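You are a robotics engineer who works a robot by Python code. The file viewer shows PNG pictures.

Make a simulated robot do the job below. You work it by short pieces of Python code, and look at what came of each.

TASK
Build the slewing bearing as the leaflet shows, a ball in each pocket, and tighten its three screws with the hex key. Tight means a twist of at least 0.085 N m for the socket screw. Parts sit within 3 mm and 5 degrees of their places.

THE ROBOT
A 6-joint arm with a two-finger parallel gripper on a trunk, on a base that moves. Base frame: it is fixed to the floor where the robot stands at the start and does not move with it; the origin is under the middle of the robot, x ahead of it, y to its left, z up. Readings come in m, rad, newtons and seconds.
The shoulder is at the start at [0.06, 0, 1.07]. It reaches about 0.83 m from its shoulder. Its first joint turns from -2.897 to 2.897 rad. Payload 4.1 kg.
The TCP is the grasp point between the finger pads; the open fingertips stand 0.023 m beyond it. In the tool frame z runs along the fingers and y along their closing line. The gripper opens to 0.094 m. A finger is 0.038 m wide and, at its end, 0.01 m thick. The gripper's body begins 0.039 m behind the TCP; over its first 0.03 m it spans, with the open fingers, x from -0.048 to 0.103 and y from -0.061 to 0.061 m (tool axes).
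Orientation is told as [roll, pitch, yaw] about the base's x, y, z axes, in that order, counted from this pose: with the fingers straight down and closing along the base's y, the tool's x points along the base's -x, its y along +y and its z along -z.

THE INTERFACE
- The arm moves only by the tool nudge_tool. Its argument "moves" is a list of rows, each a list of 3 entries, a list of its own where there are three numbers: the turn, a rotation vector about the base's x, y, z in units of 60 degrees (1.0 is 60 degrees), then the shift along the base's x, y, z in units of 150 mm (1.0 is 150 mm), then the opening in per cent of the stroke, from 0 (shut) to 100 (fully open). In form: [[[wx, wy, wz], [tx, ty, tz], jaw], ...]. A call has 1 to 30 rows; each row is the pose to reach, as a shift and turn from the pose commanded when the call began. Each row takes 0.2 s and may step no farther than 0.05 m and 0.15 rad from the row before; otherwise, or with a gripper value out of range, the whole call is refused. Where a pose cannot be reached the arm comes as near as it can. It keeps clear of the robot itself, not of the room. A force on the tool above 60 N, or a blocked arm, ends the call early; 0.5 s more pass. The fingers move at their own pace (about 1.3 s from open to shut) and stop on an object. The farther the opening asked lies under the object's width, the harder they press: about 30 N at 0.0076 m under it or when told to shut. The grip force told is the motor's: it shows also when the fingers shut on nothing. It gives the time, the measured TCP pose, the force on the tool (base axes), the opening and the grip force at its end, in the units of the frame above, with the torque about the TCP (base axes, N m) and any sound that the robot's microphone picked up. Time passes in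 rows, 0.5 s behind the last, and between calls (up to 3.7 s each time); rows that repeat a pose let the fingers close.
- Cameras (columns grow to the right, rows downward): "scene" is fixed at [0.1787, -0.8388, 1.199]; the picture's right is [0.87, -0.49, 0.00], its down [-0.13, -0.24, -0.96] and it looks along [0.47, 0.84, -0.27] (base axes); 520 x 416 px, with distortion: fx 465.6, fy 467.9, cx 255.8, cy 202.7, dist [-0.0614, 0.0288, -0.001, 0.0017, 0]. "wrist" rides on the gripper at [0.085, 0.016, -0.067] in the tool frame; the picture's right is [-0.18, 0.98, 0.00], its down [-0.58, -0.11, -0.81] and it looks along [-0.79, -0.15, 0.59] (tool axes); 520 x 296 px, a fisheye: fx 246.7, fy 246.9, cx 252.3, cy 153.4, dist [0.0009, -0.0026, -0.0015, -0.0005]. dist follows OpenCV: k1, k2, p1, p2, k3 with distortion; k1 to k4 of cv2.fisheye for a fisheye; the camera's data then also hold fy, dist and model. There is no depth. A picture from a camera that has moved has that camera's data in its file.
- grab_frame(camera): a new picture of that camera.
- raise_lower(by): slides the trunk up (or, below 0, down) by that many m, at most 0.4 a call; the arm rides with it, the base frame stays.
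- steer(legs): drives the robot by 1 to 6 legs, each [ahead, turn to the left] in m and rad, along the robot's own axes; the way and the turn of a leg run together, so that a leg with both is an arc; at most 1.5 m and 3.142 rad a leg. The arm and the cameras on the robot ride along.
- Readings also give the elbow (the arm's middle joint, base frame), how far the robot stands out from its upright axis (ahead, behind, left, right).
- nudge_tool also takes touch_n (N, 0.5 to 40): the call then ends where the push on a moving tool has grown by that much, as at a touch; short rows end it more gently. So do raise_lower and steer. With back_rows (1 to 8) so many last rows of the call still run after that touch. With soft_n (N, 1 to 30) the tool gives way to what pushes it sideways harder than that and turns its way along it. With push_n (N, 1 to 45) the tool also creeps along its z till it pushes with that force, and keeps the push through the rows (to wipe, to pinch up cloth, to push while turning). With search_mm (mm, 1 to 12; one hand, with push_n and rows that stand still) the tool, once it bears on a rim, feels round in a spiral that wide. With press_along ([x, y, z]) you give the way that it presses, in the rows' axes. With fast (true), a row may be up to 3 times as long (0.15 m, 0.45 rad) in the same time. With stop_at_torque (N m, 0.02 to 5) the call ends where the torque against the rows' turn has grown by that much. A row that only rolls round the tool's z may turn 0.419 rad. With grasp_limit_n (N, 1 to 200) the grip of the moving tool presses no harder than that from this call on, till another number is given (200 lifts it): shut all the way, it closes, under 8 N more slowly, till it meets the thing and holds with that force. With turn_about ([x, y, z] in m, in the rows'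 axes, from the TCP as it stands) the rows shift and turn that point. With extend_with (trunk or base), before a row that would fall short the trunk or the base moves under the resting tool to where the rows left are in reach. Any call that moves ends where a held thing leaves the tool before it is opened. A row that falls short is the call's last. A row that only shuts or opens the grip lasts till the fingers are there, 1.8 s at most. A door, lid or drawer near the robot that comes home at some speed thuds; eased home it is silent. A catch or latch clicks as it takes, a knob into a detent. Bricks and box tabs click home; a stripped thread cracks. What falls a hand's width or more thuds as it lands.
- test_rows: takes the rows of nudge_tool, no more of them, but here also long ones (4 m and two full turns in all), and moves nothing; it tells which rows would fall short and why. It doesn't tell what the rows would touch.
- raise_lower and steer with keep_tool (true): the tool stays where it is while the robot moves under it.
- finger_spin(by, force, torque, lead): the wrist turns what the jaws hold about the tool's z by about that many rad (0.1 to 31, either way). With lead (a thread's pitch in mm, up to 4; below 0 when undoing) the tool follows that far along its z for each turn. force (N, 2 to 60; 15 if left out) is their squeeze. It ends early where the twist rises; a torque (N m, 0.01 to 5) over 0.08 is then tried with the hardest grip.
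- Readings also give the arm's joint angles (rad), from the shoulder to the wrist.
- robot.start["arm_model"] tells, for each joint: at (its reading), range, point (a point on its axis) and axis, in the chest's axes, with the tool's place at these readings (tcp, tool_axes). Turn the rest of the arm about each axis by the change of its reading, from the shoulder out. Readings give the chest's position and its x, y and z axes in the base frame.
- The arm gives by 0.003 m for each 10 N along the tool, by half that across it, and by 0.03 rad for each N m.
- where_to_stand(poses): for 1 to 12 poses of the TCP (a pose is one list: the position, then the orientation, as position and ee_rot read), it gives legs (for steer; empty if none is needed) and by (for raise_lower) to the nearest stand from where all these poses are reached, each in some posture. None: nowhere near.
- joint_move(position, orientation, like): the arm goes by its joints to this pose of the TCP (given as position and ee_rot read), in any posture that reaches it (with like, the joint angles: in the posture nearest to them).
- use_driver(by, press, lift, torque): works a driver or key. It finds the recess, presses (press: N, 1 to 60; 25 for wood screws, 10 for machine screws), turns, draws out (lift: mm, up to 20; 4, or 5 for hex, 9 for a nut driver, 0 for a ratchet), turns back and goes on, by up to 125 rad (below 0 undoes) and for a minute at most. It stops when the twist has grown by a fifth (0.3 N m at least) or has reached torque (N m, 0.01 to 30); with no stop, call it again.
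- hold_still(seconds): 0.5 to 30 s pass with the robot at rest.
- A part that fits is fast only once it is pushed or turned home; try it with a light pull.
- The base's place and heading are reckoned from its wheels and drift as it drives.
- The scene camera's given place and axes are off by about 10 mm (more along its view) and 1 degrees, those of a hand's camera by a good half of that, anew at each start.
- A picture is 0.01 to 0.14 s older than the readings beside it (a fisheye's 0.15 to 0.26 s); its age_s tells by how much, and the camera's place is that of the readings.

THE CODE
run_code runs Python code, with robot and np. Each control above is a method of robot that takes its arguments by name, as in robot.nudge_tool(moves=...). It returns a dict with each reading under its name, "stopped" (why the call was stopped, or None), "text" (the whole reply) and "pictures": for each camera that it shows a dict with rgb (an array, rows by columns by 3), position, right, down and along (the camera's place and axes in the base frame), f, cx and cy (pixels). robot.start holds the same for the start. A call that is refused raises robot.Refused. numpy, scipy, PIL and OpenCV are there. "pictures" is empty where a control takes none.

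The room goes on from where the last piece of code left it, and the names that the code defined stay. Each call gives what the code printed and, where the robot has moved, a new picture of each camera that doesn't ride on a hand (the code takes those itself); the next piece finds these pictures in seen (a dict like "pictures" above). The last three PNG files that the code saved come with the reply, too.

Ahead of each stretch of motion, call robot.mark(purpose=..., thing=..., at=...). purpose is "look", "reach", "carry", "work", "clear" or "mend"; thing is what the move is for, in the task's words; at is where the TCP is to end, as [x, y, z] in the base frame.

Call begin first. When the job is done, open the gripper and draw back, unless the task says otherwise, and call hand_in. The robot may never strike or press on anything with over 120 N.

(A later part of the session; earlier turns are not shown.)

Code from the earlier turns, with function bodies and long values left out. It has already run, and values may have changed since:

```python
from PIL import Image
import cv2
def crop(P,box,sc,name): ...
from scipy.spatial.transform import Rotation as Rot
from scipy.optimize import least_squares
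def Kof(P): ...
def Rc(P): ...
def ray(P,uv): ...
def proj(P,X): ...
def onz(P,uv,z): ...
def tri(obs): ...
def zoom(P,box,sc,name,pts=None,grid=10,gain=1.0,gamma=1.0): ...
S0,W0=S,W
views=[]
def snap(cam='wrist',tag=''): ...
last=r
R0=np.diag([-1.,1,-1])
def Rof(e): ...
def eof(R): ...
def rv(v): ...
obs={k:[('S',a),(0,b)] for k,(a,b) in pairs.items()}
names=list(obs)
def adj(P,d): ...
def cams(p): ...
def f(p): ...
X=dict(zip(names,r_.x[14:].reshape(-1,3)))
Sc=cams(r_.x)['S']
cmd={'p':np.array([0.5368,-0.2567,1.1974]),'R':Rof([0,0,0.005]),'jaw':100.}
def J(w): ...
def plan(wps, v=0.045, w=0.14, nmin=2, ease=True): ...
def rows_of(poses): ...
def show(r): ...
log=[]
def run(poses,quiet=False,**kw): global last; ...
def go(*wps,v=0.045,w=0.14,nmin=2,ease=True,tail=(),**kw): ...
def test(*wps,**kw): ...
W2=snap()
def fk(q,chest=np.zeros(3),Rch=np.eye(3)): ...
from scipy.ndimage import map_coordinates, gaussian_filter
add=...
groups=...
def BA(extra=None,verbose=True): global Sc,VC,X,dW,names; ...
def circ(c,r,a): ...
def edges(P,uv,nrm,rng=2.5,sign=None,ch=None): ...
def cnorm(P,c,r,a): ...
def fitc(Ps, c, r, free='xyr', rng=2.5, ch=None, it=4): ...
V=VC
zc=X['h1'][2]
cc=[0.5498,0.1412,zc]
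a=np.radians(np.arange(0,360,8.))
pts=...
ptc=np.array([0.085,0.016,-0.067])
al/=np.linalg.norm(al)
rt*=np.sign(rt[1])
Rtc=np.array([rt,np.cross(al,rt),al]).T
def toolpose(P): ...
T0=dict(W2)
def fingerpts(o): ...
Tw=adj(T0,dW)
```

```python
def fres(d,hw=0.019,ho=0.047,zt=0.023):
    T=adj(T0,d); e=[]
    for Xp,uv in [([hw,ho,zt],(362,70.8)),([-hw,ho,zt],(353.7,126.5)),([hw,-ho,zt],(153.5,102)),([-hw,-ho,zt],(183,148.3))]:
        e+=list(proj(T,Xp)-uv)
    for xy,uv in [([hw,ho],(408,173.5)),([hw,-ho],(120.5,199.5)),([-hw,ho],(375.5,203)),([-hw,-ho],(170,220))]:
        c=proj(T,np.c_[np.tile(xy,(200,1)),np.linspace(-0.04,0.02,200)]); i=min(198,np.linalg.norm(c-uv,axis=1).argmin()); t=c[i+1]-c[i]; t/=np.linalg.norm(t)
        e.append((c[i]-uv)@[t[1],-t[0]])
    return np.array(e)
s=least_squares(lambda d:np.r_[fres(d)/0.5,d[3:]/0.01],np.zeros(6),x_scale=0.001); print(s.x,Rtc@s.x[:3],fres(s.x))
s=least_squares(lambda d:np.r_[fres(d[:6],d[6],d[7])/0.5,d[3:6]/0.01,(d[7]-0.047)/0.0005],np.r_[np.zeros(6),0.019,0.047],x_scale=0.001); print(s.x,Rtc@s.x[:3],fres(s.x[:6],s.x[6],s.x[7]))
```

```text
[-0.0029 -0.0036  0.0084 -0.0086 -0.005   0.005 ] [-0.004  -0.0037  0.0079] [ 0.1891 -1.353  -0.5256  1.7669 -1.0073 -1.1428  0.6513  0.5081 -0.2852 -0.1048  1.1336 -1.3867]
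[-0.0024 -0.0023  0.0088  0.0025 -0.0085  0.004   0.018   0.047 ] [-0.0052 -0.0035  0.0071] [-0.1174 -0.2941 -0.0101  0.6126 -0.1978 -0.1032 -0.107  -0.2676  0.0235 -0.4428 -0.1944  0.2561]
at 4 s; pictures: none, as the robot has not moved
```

```python
def BA(extra=None,verbose=True):
    global X,Sc,dW,VC,names
    names=list(obs); used=sorted({c for k in names for c,_ in obs[k] if c!='S'}); nv=len(used); n0=15+6*nv
    def cams(p):
        c={'S':adj(S0,p[:6])}
        for j,i in enumerate(used): c[i]=adj(adj(views[i],p[6:12]),p[15+6*j:21+6*j])
        c[0]['position']=c[0]['position']+np.r_[p[12:14],0]
        return c
    p0=np.zeros(n0); p0[6:12]=dW; p0[14]=0.018
    c0=cams(p0); X0=np.array([tri([(c0[c],uv) for c,uv in obs[k]])[0] for k in names])
    by={}
    for i,k in enumerate(names):
        for c,uv in obs[k]: by.setdefault(c,[]).append((i,uv))
    def f(p):
        c=cams(p); X=p[n0:].reshape(-1,3); e=[]
        for cc,l in by.items(): e+=list(((proj(c[cc],X[[i for i,_ in l]])-np.array([u for _,u in l]))/0.4).ravel())
        for g in groups:
            z=X[[names.index(k) for k in g],2]; e+=list((z-z.mean())/0.0004)
        e+=list(p[:3]/0.01)+list(p[3:6]/0.012)+list(p[6:9]/0.008)+list(p[9:12]/0.01)+list(p[12:14]/0.003)
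        e+=list((p[15:n0].reshape(-1,6)/np.array([.0003]*3+[.001]*3)).ravel())
        e+=list(fres(p[6:12],p[14])/0.5)
        if extra: e+=list(extra(p,dict(zip(names,X))))
        return np.array(e)
    r_=least_squares(f,np.r_[p0,X0.ravel()],loss='soft_l1',f_scale=2,x_scale=0.001)
    X=dict(zip(names,r_.x[n0:].reshape(-1,3))); VC=cams(r_.x); Sc=VC['S']; dW=r_.x[6:12]
    print('cost',r_.cost,'S',r_.x[:6],'W',dW,r_.x[12:15],'fing',fres(dW,r_.x[14]))
    for k in names:
        e=[np.linalg.norm(proj(VC[c],X[k])-uv) for c,uv in obs[k]]
        if verbose: print(k,X[k],np.round(e,1))
BA(); V=VC
zc=X['h1'][2]
print('cage out',fitc([(V[2],(-110,110))],[X['cage'][0],X['cage'][1],zc],0.0575,rng=3))
print('race out',fitc([(V[2],(70,310)),(V[1],(-90,90))],X['boss']-[0,0,.002],0.050,'xyzr',rng=3,ch=[-1,-1,-1]))
print('boss',fitc([(V[2],(200,290)),(V[1],(-190,0))],X['boss'],0.032,'xyzr',rng=3,ch=[-1,-1,-1]))
```

```text
cost 39.53034176626648 S [-0.0012  0.0093 -0.0015  0.0078  0.0016  0.0026] W [-0.002  -0.0024  0.0089  0.0018 -0.0121  0.0049] [ 0.0008 -0.0001  0.0181] fing [-0.1693 -0.5096  0.1507  0.5081 -0.2431  0.0811  0.0373 -0.1886  0.1808 -0.3699 -0.2715  0.1633]
plate_fr [ 0.5416 -0.1468  0.8565] [0.3 0.5 0.2]
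plate_fl [0.5464 0.0216 0.8565] [0.3 0.4 0.2]
plate_br [ 0.7096 -0.151   0.8564] [0.3 0.4 0.1]
bolt_fr [ 0.5551 -0.134   0.8644] [0.4 0.5]
bolt_fl [0.5591 0.0045 0.8644] [0.2 0.2]
bolt_br [ 0.6926 -0.1375  0.8644] [0.3 0.3 0.1]
cap [0.7329 0.3012 0.8534] [0.2 0.1 0.2]
cage [0.553  0.1372 0.8635] [0. 0.]
b1 [ 0.5112 -0.2633  0.8613] [0.2 0.5 0.7]
b2 [ 0.5105 -0.3028  0.8611] [0. 0.]
b3 [ 0.5096 -0.3429  0.8609] [0.2 0.3]
b4 [ 0.5521 -0.2638  0.8611] [0.2 0.3 0. ]
b5 [ 0.5504 -0.3038  0.8611] [0.1 0.1]
b6 [ 0.549  -0.3443  0.8609] [0.2 0.2]
s1 [ 0.5281 -0.3888  0.8625] [0.1 0.2]
s2 [ 0.5269 -0.4188  0.8624] [0.1 0.2]
s3 [ 0.5261 -0.4489  0.8626] [0.1 0.1]
tray_fl [ 0.4888 -0.2156  0.8526] [0.2 0.3 0.6]
tray_fr [ 0.4814 -0.4677  0.853 ] [0.2 0.4]
tray_br [ 0.5702 -0.4708  0.8533] [0.4 0.6 0.4]
tray_bl [ 0.5781 -0.2176  0.853 ] [0.5 1.1 0.4]
key_long [ 0.673  -0.35    0.8623] [0.3 0.1 0.3]
key_short [ 0.7032 -0.4447  0.8625] [0.3 0.4 0.4]
key_bend [ 0.6719 -0.4409  0.8624] [0.1 0.3 0.3]
post [ 0.6279 -0.0638  0.9155] [0. 0.]
boss [ 0.6275 -0.0652  0.8789] [0.2 0.2]
gearhub [0.8196 0.1529 0.8709] [0.1 0.5 0.4]
leaf_l [ 0.7416 -0.0629  0.8506] [0.5 0.3 0.2]
leaf_r [ 0.7361 -0.4848  0.851 ] [0.4 0.6 0.5 0.7]
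h1 [0.5599 0.0923 0.8666] [0.1 0.2 0.7]
h2 [0.5962 0.1209 0.8666] [0.1 0.1 0.1 0.3]
h3 [0.5897 0.1666 0.8666] [0.2 0.1 0.1 0. ]
h4 [0.5467 0.1837 0.8666] [0.2 0.1 0.3]
plate_bl [0.7144 0.0157 0.8569] [0.8 0.5]
cage out (array([0.5535, 0.138 , 0.8666, 0.0576]), np.float64(0.08908582016042346), 55)
race out (array([ 0.6277, -0.0649,  0.8771,  0.0503]), np.float64(0.08436718981408863), 101)
boss (array([ 0.6272, -0.0654,  0.8804,  0.0319]), np.float64(0.1351031083525553), 60)
at 4 s; pictures: none, as the robot has not moved
```

```python
TL=tri([(Sc,(365,112.7)),(V[1],(375,204))])[0]
A=X['leaf_l'];B=X['leaf_r']
ex=(B-A)/np.linalg.norm(B-A)
# top-left corner: on the scene ray, square to the bottom edge
d=ray(Sc,(364.8,112.6)); t=((A-Sc['position'])@ex)/(d@ex); TL=Sc['position']+t*d; print(TL,np.linalg.norm(TL-A),np.linalg.norm(B-A))
ey=(A-TL)/np.linalg.norm(A-TL)
def rect(P,u0,u1,v0,v1,res):
    u,v=np.meshgrid(np.arange(u0,u1,res),np.arange(v0,v1,res)); Xp=TL+u[...,None]*ex+v[...,None]*ey
    uv=proj(P,Xp.reshape(-1,3)).reshape(u.shape+(2,)).astype(np.float32)
    return cv2.remap(P['rgb'],uv[...,0],uv[...,1],cv2.INTER_CUBIC)
Image.fromarray(rect(Sc,0,0.425,0,0.31,0.00033)).save('a.png')
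Image.fromarray(np.vstack([rect(Sc,0.1,0.425,0.04,0.15,0.00025),rect(V[1],0.1,0.425,0.04,0.15,0.00025)])).save('b.png')
```

```text
[ 0.8904 -0.0645  1.1121] 0.3009388841647763 0.4219341880568597
at 4 s; pictures: a.png, b.png
```

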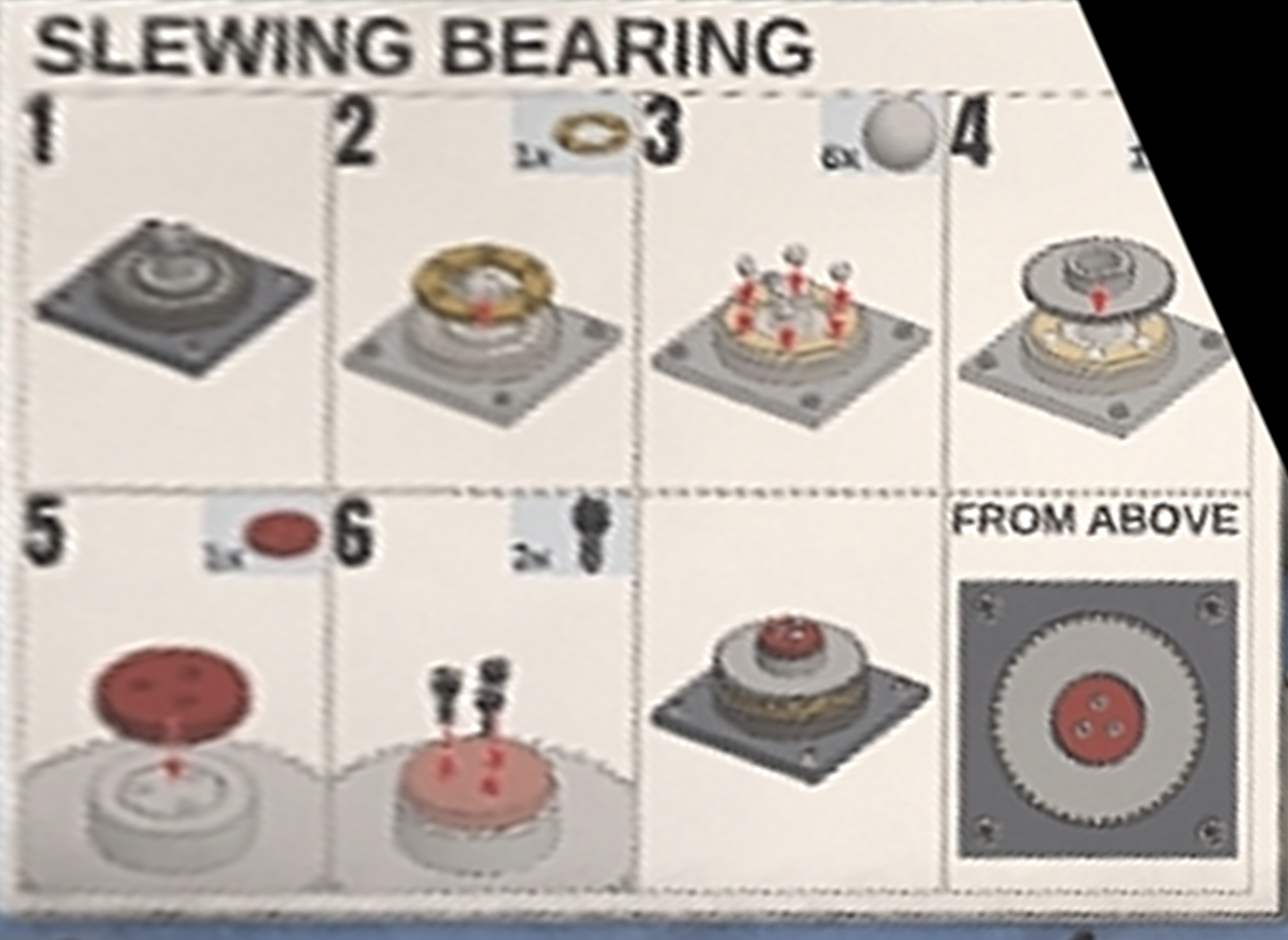

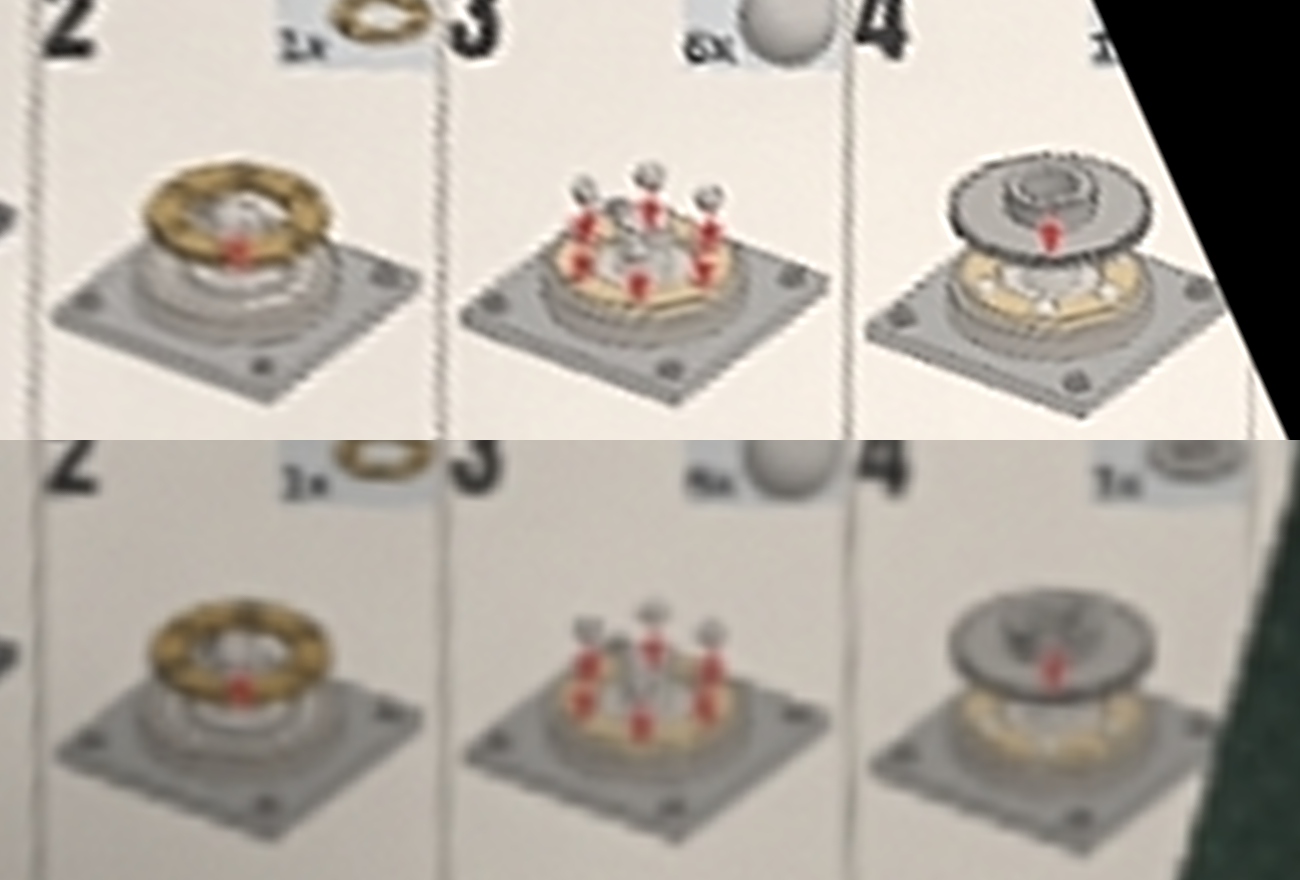

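```python
def Rz(d): return rv([0,0,np.radians(d)])
def Rx(d): return rv([np.radians(d),0,0])
def Ry(d): return rv([0,np.radians(d),0])
def u2(d): return np.array([np.cos(np.radians(d)),np.sin(np.radians(d)),0])
cage=np.array([0.5535,0.138,0.8666]); base=np.array([0.6276,-0.0650,0.877])
corner=np.array([-0.018,0,0.023])
Rg=Rz(10)@Rx(-45)@Rz(90)@R0; Rp=Rx(-45)@Rz(90)@R0
pg=cage+0.0454*u2(190)-[0,0,0.0065]-Rg@corner
pp=base+0.0454*u2(180)+[0,0,0.0015]-Rp@corner
print(pg,pp)
test((pg+[0,0,0.035],Rg,J(0.042)),(pg,),(pg+[0,0,0.08],),(pp+[0,0,0.06],Rp),(pp,))
```

```text
[0.5082 0.1336 0.8891] [ 0.5822 -0.0615  0.9075]
every row is in reach
at 4 s; pictures: scene
```

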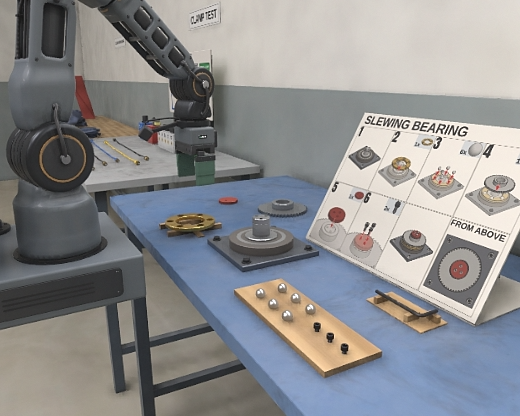

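```python
robot.mark(purpose='reach',thing='cage',at=list(pg))
r=go((pg+[0,0,0.03],Rg,J(0.042)))
def look(name='a.png',sc=2.5,**kw):
    P=snap(); Q=adj(P,dW); p,R=toolpose(P); Q['p']=p;Q['R']=R
    print('view',len(views)-1,'tool',p,np.degrees(eof(R)),'err vs cmd mm',1000*(p-cmd['p']),'deg',np.degrees(Rot.from_matrix(R@cmd['R'].T).as_rotvec()))
    if name: zoom(Q,(0,0,520,296),sc,name,grid=20,**kw)
    return Q
Q=look(None)
a=np.radians(np.arange(0,360,6.))
zoom(Q,(0,0,520,296),2.5,'a.png',grid=20,pts=np.r_[proj(Q,circ(cage,0.0576,a)),proj(Q,circ(cage,0.034,a))])
```

```text
t 7.8 stop None pos [0.5089, 0.1356, 0.9194] rot [0.004, 0.788, 1.747] F [-0.1, 0.4, -0.4] T [0.01, 0.01, -0.01] open 0.0421 gf 0.0
    {'joint angles': [-0.827, 0.464, 0.0, 2.236, -0.677, 1.1, -0.391], "joints allow a turn about the tool's z of": [3.316, -2.618]} cmd [0.5082 0.1336 0.9191] [0.     0.7854 1.7453]
view 3 tool [0.508  0.1367 0.9184] [  0.2327  45.0565 100.2091] err vs cmd mm [-0.1261  3.0666 -0.7296] deg [-0.0845  0.152   0.0445]
at 8 s; pictures: scene, a.png
```

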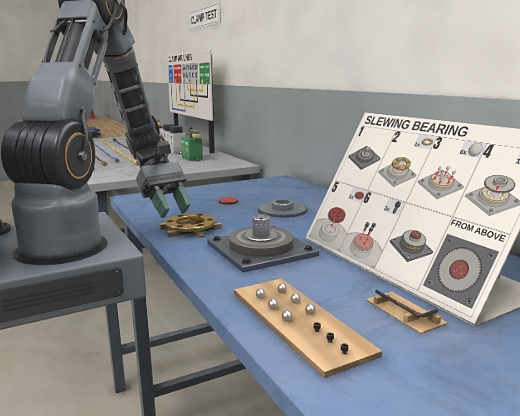

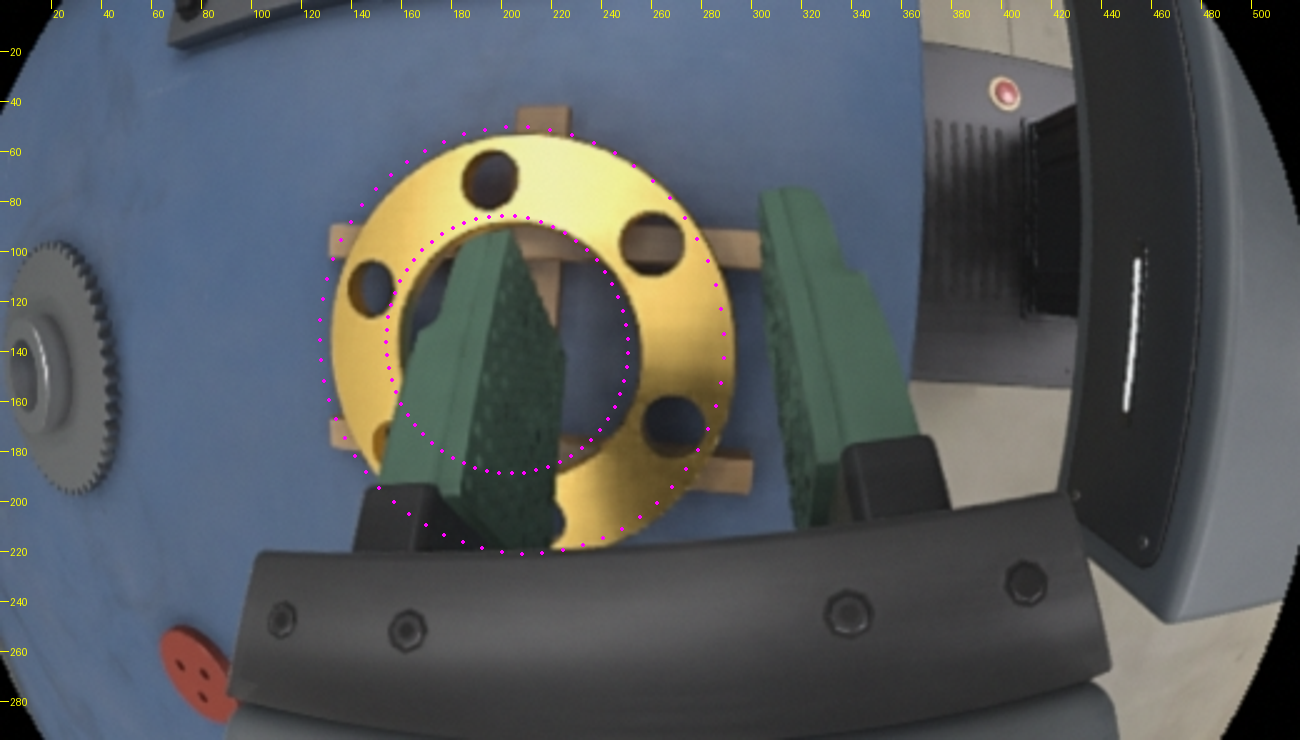

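```python
g=robot.grab_frame(camera='wrist')['pictures']['wrist']; print(toolpose(g)[0])
p,R=fk(last['joint angles'],np.array(last['chest position']),np.array(last['chest axes']).T); print('fk',p,np.degrees(eof(R)),last['chest position'],last['chest axes'])
o=fitc([(Q,(-160,20))],cage-[0.003,0,0],0.0576,'xyz',rng=4); print('out',o)
c3=o[0][:3]
for k,ang in [('h1',-81.7),('h2',-21.7),('h5',158.3),('h6',218.3)]:
    f_=fitc([(Q,(0,360))],c3+0.046*u2(ang),0.0081,'xyr',rng=3,ch=[1,1,0]); print(k,f_,proj(Q,f_[0][:3]))
zoom(Q,(150,60,390,225),5.5,'a.png',pts=proj(adj(T0,dW),fingerpts(0.0421)*[0.0181/0.019,1,1]),gamma=0.7)
zoom(Q,(0,0,130,296),3.5,'b.png')
```

```text
[0.508  0.1367 0.9184]
fk [0.5082 0.1354 0.9183] [  0.1611  45.033  100.029 ] [0.192, 0.0007, 1.0695] [[1.0, 0.005, 0.0], [-0.005, 1.0, -0.0003], [0.0, 0.0003, 1.0]]
out (array([0.5509, 0.1397, 0.8641, 0.0576]), np.float64(0.0983668371806917), 45)
h1 (array([0.5583, 0.094 , 0.8641, 0.0082]), np.float64(0.10688490474882184), 90) [195.4184  71.4631]
h2 (array([0.5941, 0.1233, 0.8641, 0.0082]), np.float64(0.07200576127721792), 90) [147.8677 115.1279]
h5 (array([0.5076, 0.1566, 0.8641, 0.0083]), np.float64(0.10098118546030305), 90) [268.7298 170.4192]
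h6 (array([0.5149, 0.1107, 0.8641, 0.0082]), np.float64(0.10613095618313192), 90) [260.2685  97.0774]
at 8 s; pictures: a.png, b.png
```

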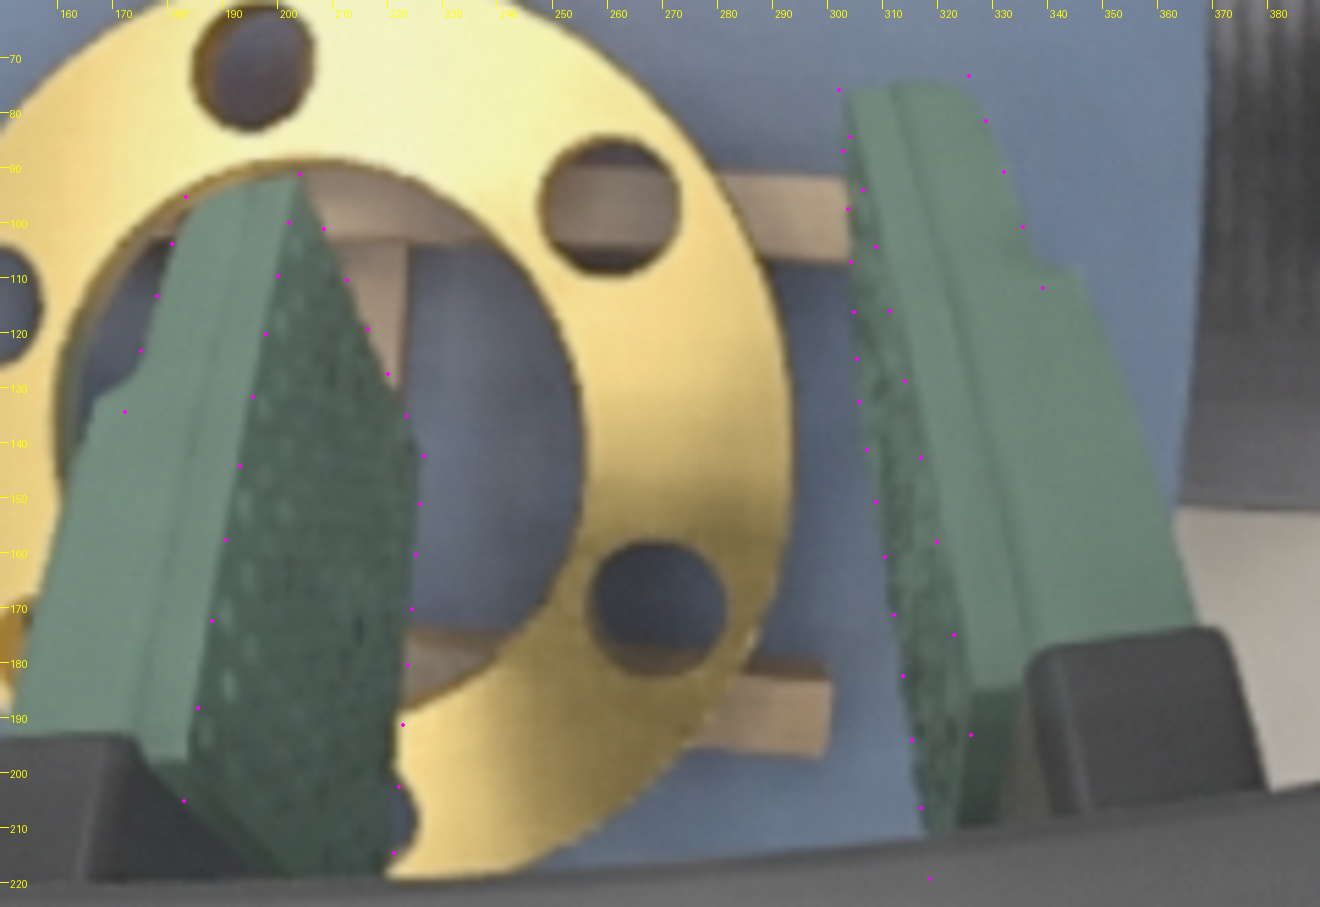

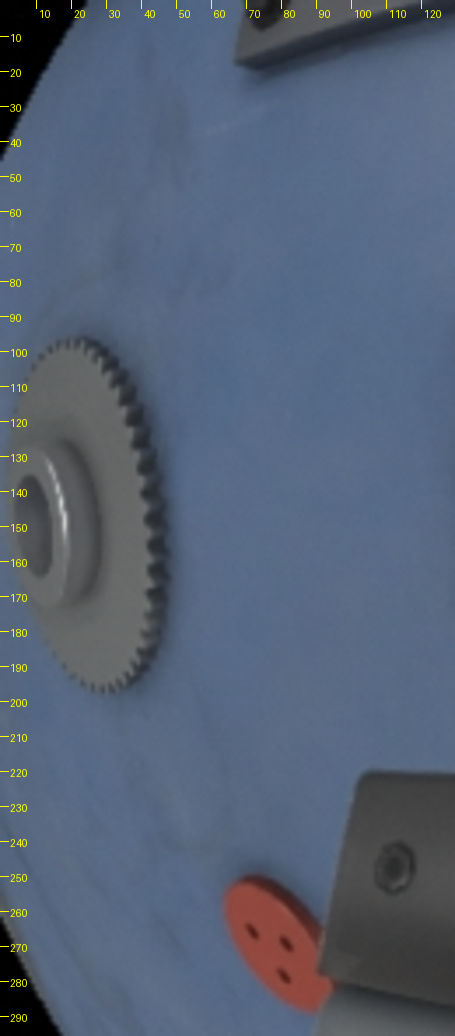

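```python
def fuse(P,rd):
    # average the three pose estimates: picture, reading, joints
    p1,R1=toolpose(P); p2=np.array(rd['position']); R2=Rof(rd['ee_rot'])
    p3,R3=fk(rd['joint angles'],np.array(rd['chest position']),np.array(rd['chest axes']).T)
    u,_,vt=np.linalg.svd(R1+R2+R3); R=u@vt; p=(p1+p2+p3)/3
    Q=dict(P); Q['position']=p+R@ptc; Q['right'],Q['down'],Q['along']=(R@Rtc).T; Q['p']=p;Q['R']=R; Q['src']=(p1,p2,p3)
    return Q
rds=[robot.start,{'position':[0.5375,-0.2568,1.1976],'ee_rot':[0,0,0.006],'joint angles':[0.738,0.028,0,1.67,0,1.443,-0.738],'chest position':[0.1917,0.0004,1.0695],'chest axes':[[1.0,0.0052,0.0005],[-0.0052,1,0],[-0.0005,0,1]]},log[0][1],log[1][1]]
for i in range(4):
    views[i]=fuse(views[i],rds[i]); print(np.array(views[i]['src'])-views[i]['p'])
def look(name='a.png',sc=2.5,**kw):
    P=fuse(snap(),last); views[-1]=P; Q=adj(P,dW); p,R=P['p'],P['R']
    print('view',len(views)-1,'tool',p,np.degrees(eof(R)),'err vs cmd mm',1000*(p-cmd['p']),'deg',np.degrees(Rot.from_matrix(R@cmd['R'].T).as_rotvec()),'spread',1000*np.ptp(np.array(P['src']),axis=0))
    if name: zoom(Q,(0,0,520,296),sc,name,grid=20,**kw)
    return Q
obs['h1'].append((3,(195.42,71.46))); obs['h2'].append((3,(147.87,115.13)))
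obs['h5']=[(0,(460,51.5)),(3,(268.73,170.42))]; obs['h6']=[(0,(444.3,53)),(3,(260.27,97.08))]
groups[-1]+=['h5','h6']
obs['plate_fl'].append((3,(367,-30))) if False else None
obs['plate_bl'].append((3,(66.5,17)))
obs['caph1']=[(1,(491.2,60)),(2,(426.2,128.3)),(3,(81.3,269.3))]
import inspect
def ex(p,X):
    e=[]
    H=[X['h%d'%i] for i in range(1,7)]; c=np.mean(H,0); rr=[np.linalg.norm(h-c) for h in H]; e+=list((np.array(rr)-np.mean(rr))/0.0002)
    return e
del obs['caph1']
BA(ex)
Q=VC[3]; print(np.mean([X['h%d'%i] for i in range(1,7)],0), np.linalg.norm(X['h1']-X['h4'])/2)
Q=adj(views[3],dW)
print(fitc([(Q,(-160,20))],c3,0.0576,'xyz',rng=3))
```

```text
[[ 0.0007 -0.0002  0.0001]
 [-0.0008  0.0002 -0.0003]
 [ 0.0001 -0.0001  0.0002]]
[[ 0.0004  0.0001 -0.0001]
 [ 0.0001 -0.0004  0.0004]
 [-0.0005  0.0004 -0.0003]]
[[-0.0003 -0.0002 -0.0001]
 [ 0.0012  0.0004  0.0003]
 [-0.0009 -0.0002 -0.0002]]
[[-0.0003  0.0008 -0.0003]
 [ 0.0005 -0.0003  0.0007]
 [-0.0002 -0.0005 -0.0004]]
cost 50.90578687453727 S [-0.0003  0.0105 -0.0016  0.0085 -0.0006  0.0044] W [-0.0022 -0.0021  0.0087  0.0053 -0.0113  0.0044] [ 0.0013 -0.0002  0.0181] fing [-0.3175 -0.2888  0.0262  0.8284  0.0467  0.1424  0.212   0.061   0.1545 -0.5025 -0.1748  0.0036]
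plate_fr [ 0.5408 -0.1463  0.8557] [0.3 0.6 0.2]
plate_fl [0.5455 0.0222 0.8558] [0.4 0.3 0.2]
plate_br [ 0.7085 -0.1504  0.8556] [0.3 0.4 0.1]
bolt_fr [ 0.5542 -0.1334  0.8637] [0.4 0.5]
bolt_fl [0.5582 0.0053 0.8637] [0.2 0.2]
bolt_br [ 0.6916 -0.137   0.8637] [0.3 0.3 0. ]
cap [0.7312 0.3018 0.8534] [0.2 0.1 0.3]
cage [0.5516 0.1377 0.8633] [0.1 0.1]
b1 [ 0.5105 -0.2629  0.8604] [0.1 0.5 0.7]
b2 [ 0.5098 -0.3024  0.8602] [0.  0.1]
b3 [ 0.5088 -0.3426  0.86  ] [0.3 0.4]
b4 [ 0.5514 -0.2633  0.8602] [0.3 0.3 0.1]
b5 [ 0.5496 -0.3034  0.8602] [0.1 0. ]
b6 [ 0.5482 -0.3441  0.86  ] [0.2 0.2]
s1 [ 0.5274 -0.3886  0.8614] [0.2 0.3]
s2 [ 0.5262 -0.4187  0.8614] [0.1 0.3]
s3 [ 0.5254 -0.4488  0.8615] [0.1 0.1]
tray_fl [ 0.488  -0.2152  0.8518] [0.1 0.3 0.5]
tray_fr [ 0.4806 -0.4677  0.852 ] [0.2 0.3]
tray_br [ 0.5693 -0.4707  0.8524] [0.4 0.6 0.4]
tray_bl [ 0.5774 -0.2169  0.8521] [0.5 1.2 0.4]
key_long [ 0.6722 -0.3497  0.8612] [0.3 0.1 0.3]
key_short [ 0.7023 -0.4444  0.8614] [0.2 0.4 0.4]
key_bend [ 0.6711 -0.4406  0.8612] [0.1 0.2 0.3]
post [ 0.627  -0.063   0.9147] [0. 0.]
boss [ 0.6265 -0.0644  0.8781] [0.1 0.1]
gearhub [0.8184 0.1541 0.8699] [0.2 0.6 0.6]
leaf_l [ 0.7408 -0.0618  0.8492] [0.5 0.3 0.3]
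leaf_r [ 0.7356 -0.4842  0.8495] [0.4 0.5 0.7 0.4]
h1 [0.5586 0.0929 0.8665] [0.2 0.4 0.7 0.1]
h2 [0.5948 0.1218 0.8662] [0.3 0.1 0.3 0.3 0.6]
h3 [0.588  0.1673 0.8666] [0.2 0.1 0.1 0.2]
h4 [0.5453 0.1843 0.8666] [0.1 0.2 0.3]
plate_bl [0.714  0.018  0.8559] [0.5 1.3 0.5]
h5 [0.5086 0.1551 0.8666] [0.4 0.2]
h6 [0.5156 0.1097 0.8665] [0.1 0.2]
[0.5518 0.1385 0.8665] 0.0461869282078382
(array([0.5514, 0.1386, 0.8645, 0.0576]), np.float64(0.10564014190663627), 45)
at 8 s; pictures: none, as the robot has not moved
```

```python
cage=np.array([0.5514,0.1386,0.8655])
pg=cage+0.0454*u2(190)-[0,0,0.0065]-Rg@corner
off=cmd['p']-views[3]['p']; print(pg,off)
robot.mark(purpose='reach',thing='cage',at=list(pg))
r=go((pg+off,Rg,J(0.036)),v=0.012,tail=[0])
Q=look()
```

```text
[0.5061 0.1342 0.888 ] [-0.0002 -0.0023  0.0004]
t 9.7 stop None pos [0.5068, 0.1323, 0.8878] rot [0.003, 0.787, 1.743] F [1.4, 0.8, 0.4] T [0.03, -0.01, -0.01] open 0.025 gf 30.2
    {'joint angles': [-0.826, 0.553, 0.0, 2.236, -0.71, 1.031, -0.325], "joints allow a turn about the tool's z of": [3.316, -2.618]} cmd [0.5059 0.1319 0.8884] [-0.      0.7854  1.7453]
view 4 tool [0.5064 0.1324 0.8871] [ 0.0921 45.0946 99.9137] err vs cmd mm [ 0.485   0.4904 -1.2747] deg [-0.1044  0.0477 -0.1515] spread [0.8143 0.1706 1.6249]
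at 10 s; pictures: scene, a.png
```

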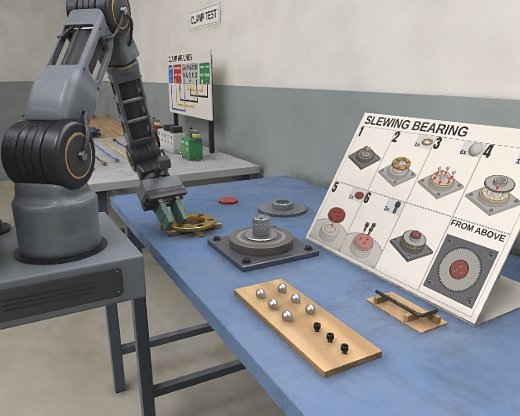

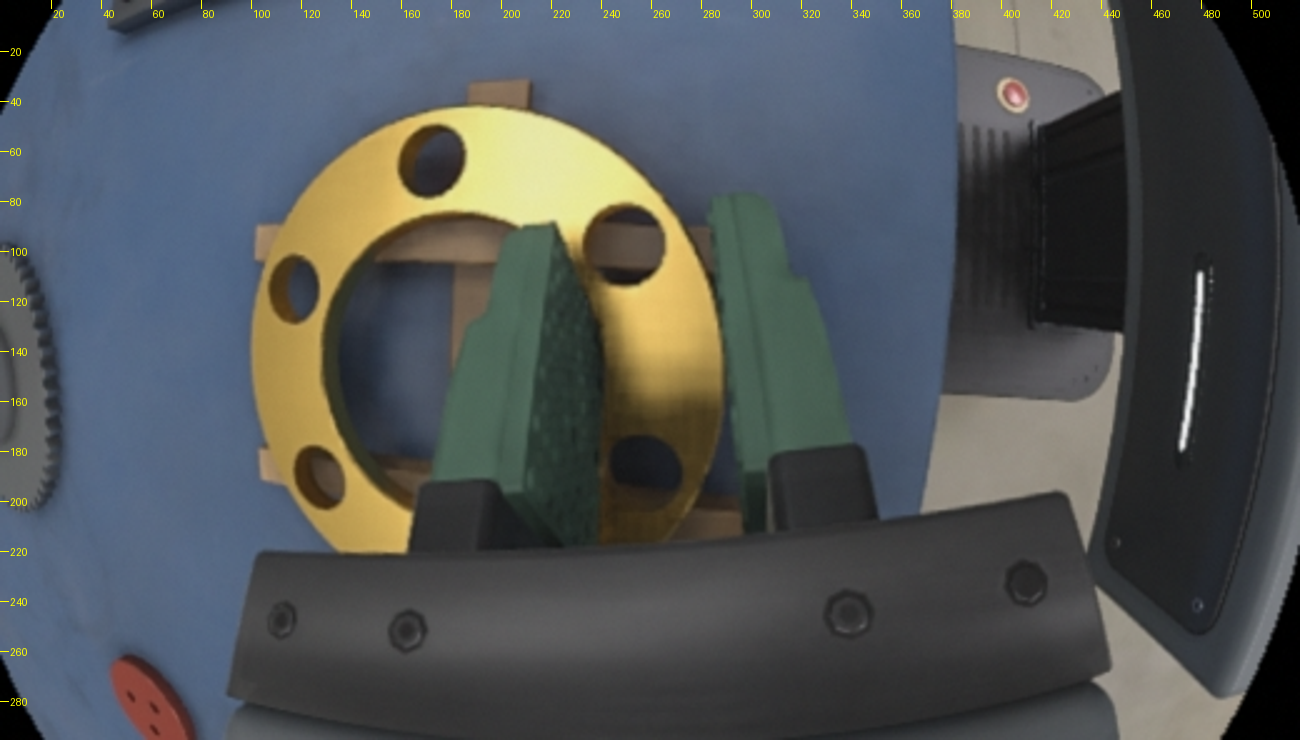

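```python
def fitring(Q,c,circles,rng=2.5,it=4,tilt=True,ang=0,tl=(0,0)):
    # circles: list of (offset radius, offset angle, r, (a0,a1), ch); pose: centre, tilt x/y, turn
    p=np.r_[c,tl,np.radians(ang)]
    def pts(p,cdef,a,k=1):
        ro,ao,r,_,_=cdef; loc=circ(ro*u2(ao),r*k,a); return p[:3]+loc@(rv([p[3],p[4],0])@rv([0,0,p[5]])).T
    for _ in range(it):
        D=[]
        for cd in circles:
            a=np.radians(np.arange(cd[3][0],cd[3][1],3. if cd[2]>0.02 else 12.)); uv=proj(Q,pts(p,cd,a)); t=proj(Q,pts(p,cd,a+.01))-uv
            n=np.c_[t[:,1],-t[:,0]]; n/=np.linalg.norm(n,axis=1)[:,None]; n*=np.sign((n*(proj(Q,pts(p,cd,a,1.02))-uv)).sum(1))[:,None]
            e,ok=edges(Q,uv,n,rng,ch=cd[4]); D.append((cd,a[ok],e[ok],n[ok]))
        f=lambda x:np.r_[np.concatenate([((proj(Q,pts(x,cd,a))-e)*n).sum(1) for cd,a,e,n in D if len(a)]),x[3:5]*(0.1 if tilt else 1e4),(x[5]-p[5])*0.01]
        s=least_squares(f,p,loss='cauchy',f_scale=0.3,x_scale=[.001]*3+[.02]*3); p=s.x; rng=max(1.5,rng*.75)
    return p,np.median(np.abs(s.fun)),np.concatenate([e for _,_,e,_ in D])
CG=[(0,0,0.0574,(-190,-20),[-1,-1,1])]+[(0.046,a,0.0081,(0,360),[1,1,0]) for a in(0,-60,-120,-180)]
p_,e_,E=fitring(Q,cage,CG,rng=4,ang=38.3); print(p_[:3],np.degrees(p_[3:]),e_)
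cage_t=Q['R'].T@(p_[:3]-Q['p']); print('cage in tool',cage_t, 'corner depth',p_[2]-(Q['p']+Q['R']@corner)[2])
base=np.array([0.6266,-0.0642,0.8762])
pp=base+[0,0,0.008]-Rp@cage_t; print(pp)
robot.mark(purpose='carry',thing='cage',at=list(pp))
r=go((cmd['p']+[0,-0.004,0.035],),(cmd['p']+[0.02,-0.06,0.075],Rz(7)@Rp),(pp+[0,0.01,0.06],Rp),(pp+[0,0,0.048],Rp),v=0.035)
Q=look()
```

```text
[0.5519 0.1362 0.8668] [ 0.093   0.1084 36.5617] 0.1256660538455917
cage in tool [-0.0115 -0.0456  0.0171] corner depth 0.008701765548456253
[ 0.581  -0.0602  0.9044]
t 12.2 stop None pos [0.5807, -0.0603, 0.9509] rot [0.005, 0.784, 1.576] F [1.2, 0.5, -3.6] T [0.01, 0.16, 0.02] open 0.0242 gf 29.8
    {'joint angles': [-0.19, 0.339, 0.0, 2.29, -0.977, 0.991, -0.618], "joints allow a turn about the tool's z of": [3.491, -2.269]} cmd [ 0.581  -0.0602  0.9524] [-0.      0.7854  1.5708]
view 5 tool [ 0.5805 -0.0597  0.9507] [ 0.3522 44.9856 90.3535] err vs cmd mm [-0.5664  0.5314 -1.7336] deg [0.0136 0.2491 0.1045] spread [0.6889 1.2116 0.7625]
at 12 s; pictures: scene, a.png
```

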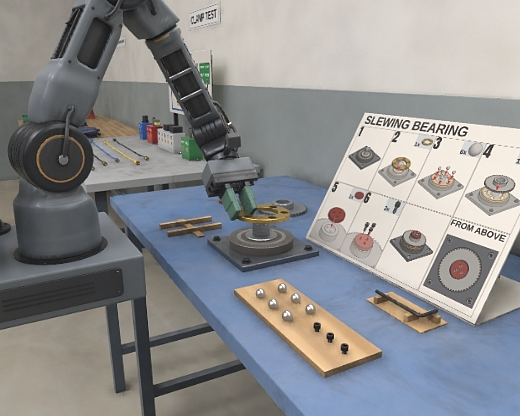

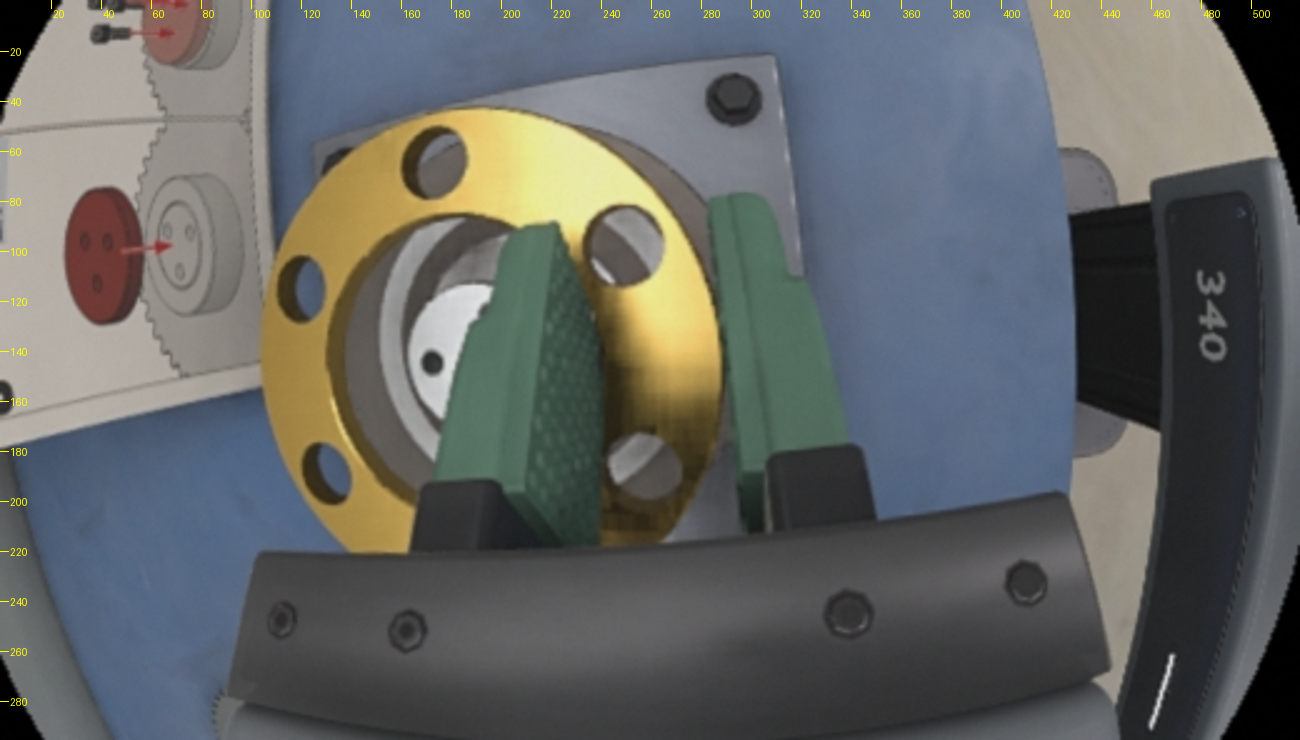

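```python
c0=Q['p']+Q['R']@cage_t
p_,e_,E=fitring(Q,c0,CG,rng=4,ang=26.6,tl=(0,0.03)); print('ring',p_[:3],np.degrees(p_[3:]),e_)
print('post',fitc([(Q,(-90,50))],[0.6268,-0.0638,0.9147],0.0175,'xy',rng=3,ch=[-1,-1,-1]))
h=fitc([(Q,(0,360))],onz(Q,(172.3,144.5),0.9147),0.0026,'xyr',rng=2,ch=[1,1,1]); print('hole',h)
print('race',fitc([(Q,(-45,35))],base,0.0503,'xy',rng=3,ch=[-1,-1,-1]))
print('bolt',onz(Q,(293.2,38.5),0.8637),'plate',onz(Q,(309.5,21.3),0.8557),onz(Q,(124.5,57),0.8557))
a=np.radians(np.arange(0,360,6.))
zoom(Q,(95,15,330,225),5.5,'a.png',pts=np.r_[E,proj(Q,circ([0.6268,-0.0638,0.9147],0.0175,a)),proj(Q,circ(base,0.0503,a)),proj(Q,circ(base+[0,0,0.004],0.033,a))])
S2=snap('scene'); zoom(S2,(205,160,320,275),9,'b.png')
```

```text
ring [ 0.6263 -0.0635  0.9281] [-0.0992  2.1127 26.7435] 0.16171006584663566
post (array([ 0.6262, -0.0652,  0.9147,  0.0175]), np.float64(0.12275964780874515), 35)
hole (array([ 0.6373, -0.0655,  0.9147,  0.003 ]), np.float64(0.0489775057032944), 90)
race (array([ 0.6252, -0.0654,  0.8762,  0.0503]), np.float64(0.09340577763435082), 20)
bolt [ 0.5544 -0.1315  0.8637] plate [ 0.5382 -0.1475  0.8557] [ 0.7082 -0.1525  0.8557]
at 12 s; pictures: a.png, b.png
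```

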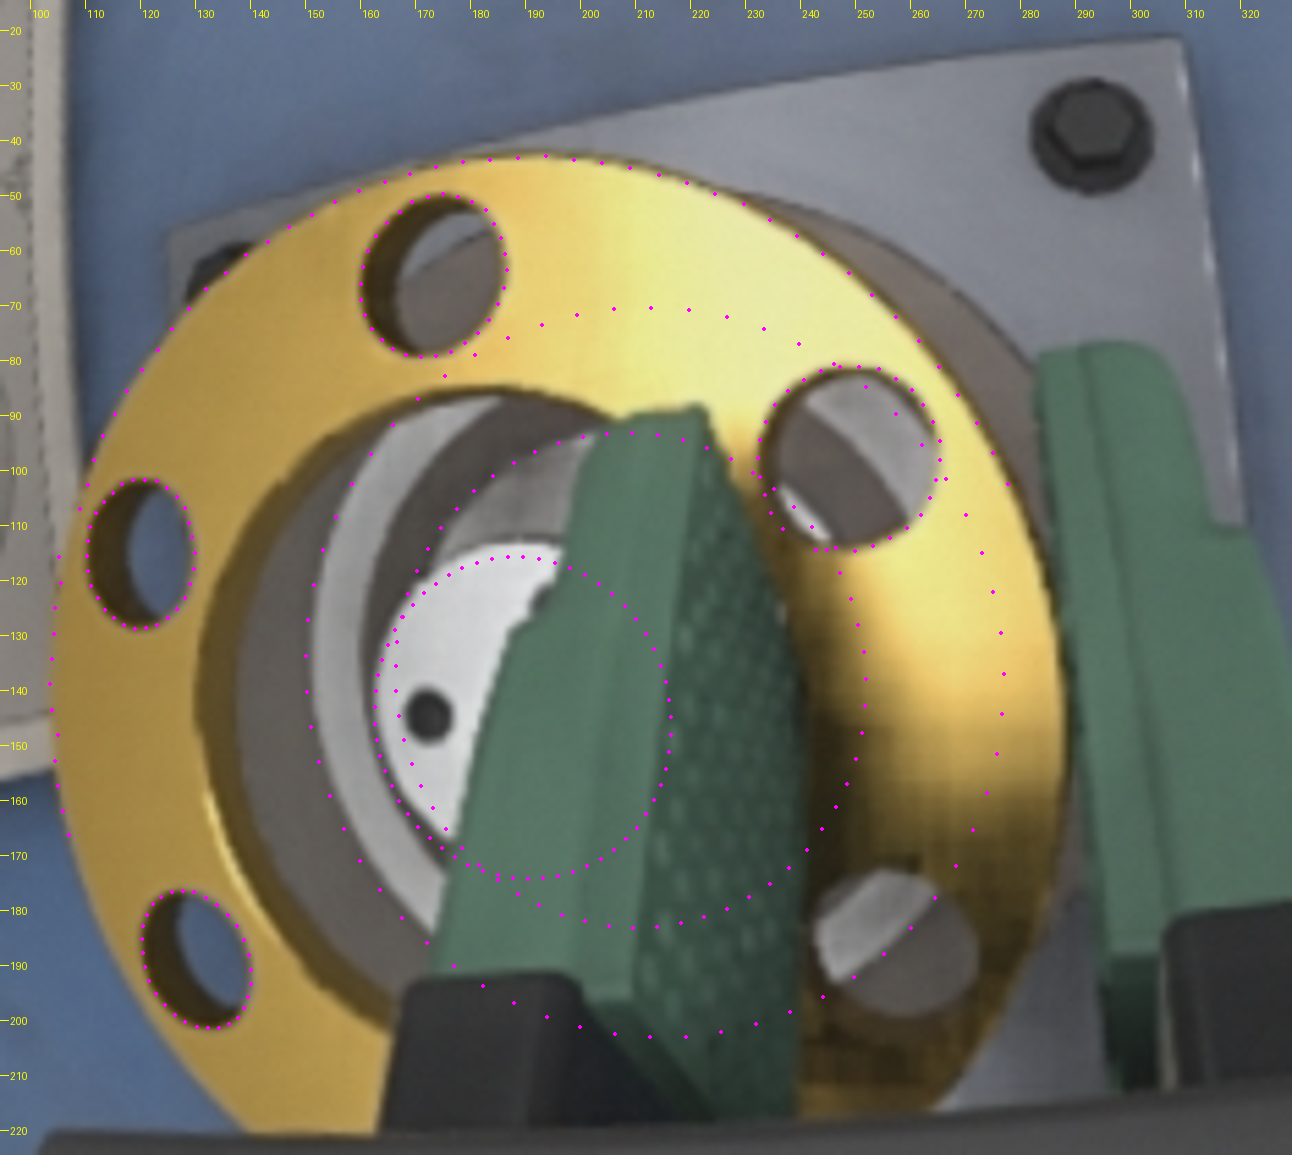

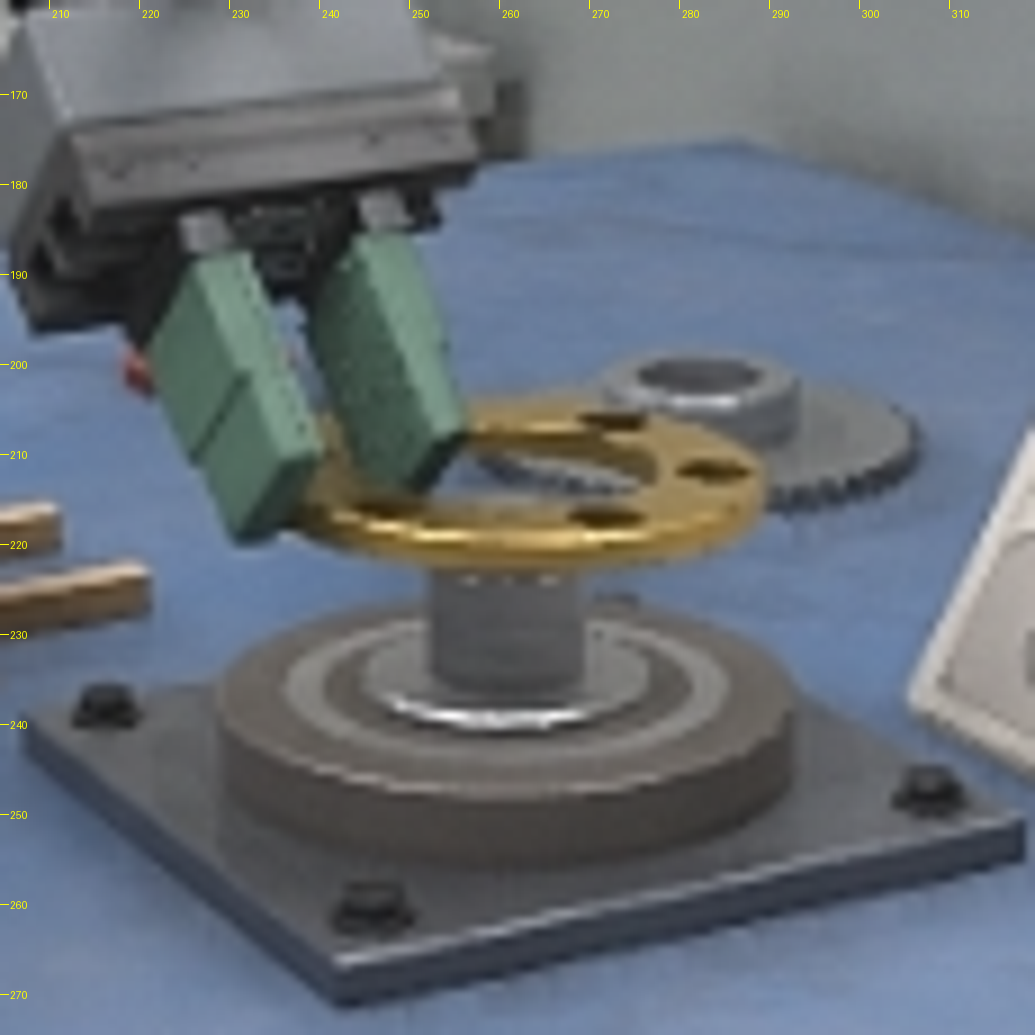

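```python
ring_t=Q['R'].T@(p_[:3]-Q['p'])
c=cmd['p'].copy()
r=go((c+[-0.0001,-0.0018,-0.006],),(c+[-0.0001,-0.0018,-0.037],),v=0.01,touch_n=4)
Q=look(None)
p_,e_,E=fitring(Q,Q['p']+Q['R']@ring_t,CG,rng=3,ang=26.7,tl=(0,0.037)); print('ring',p_[:3],np.degrees(p_[3:]),e_)
print('post',fitc([(Q,(-90,50))],[0.6262,-0.0652,0.9147],0.0175,'xy',rng=4,ch=[-1,-1,-1]))
zoom(Q,(85,15,330,225),5,'a.png',pts=np.r_[E,proj(Q,circ([0.6262,-0.0652,0.9147],0.0175,a)),proj(Q,circ([0.626,-0.0653,0.880],0.033,a))])
S2=snap('scene'); zoom(S2,(205,180,320,275),9,'b.png')
```

```text
t 14.5 stop stopped in row 6: the force on the tool changed by as much as was asked; the commanded pose now lies on the row's line, as far along as the tool got pos [0.5806, -0.0614, 0.9178] rot [0.005, 0.784, 1.576] F [0.0, -0.9, -3.7] T [0.03, 0.2, 0.03] open 0.0242 gf 29.8
    {'joint angles': [-0.183, 0.443, 0.0, 2.286, -1.042, 0.934, -0.517], "joints allow a turn about the tool's z of": [3.491, -2.443], 'stopped in row 6': "the force on the tool changed by as much as was asked; the commanded pose now lies on the row's line, as far along as the tool got"} cmd [ 0.5806 -0.0614  0.9178] [0.005 0.784 1.576]
view 6 tool [ 0.5808 -0.0616  0.9172] [ 0.3178 44.9819 90.3322] err vs cmd mm [ 0.163  -0.2356 -0.6409] deg [-0.0621  0.0218  0.012 ] spread [0.3038 0.3769 1.0629]
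ring [ 0.6266 -0.0655  0.8947] [ 0.0399  2.1686 26.7465] 0.13897373806974408
post (array([ 0.6277, -0.0643,  0.9147,  0.0175]), np.float64(0.12189966782771497), 35)
at 14 s; pictures: scene, a.png, b.png
```

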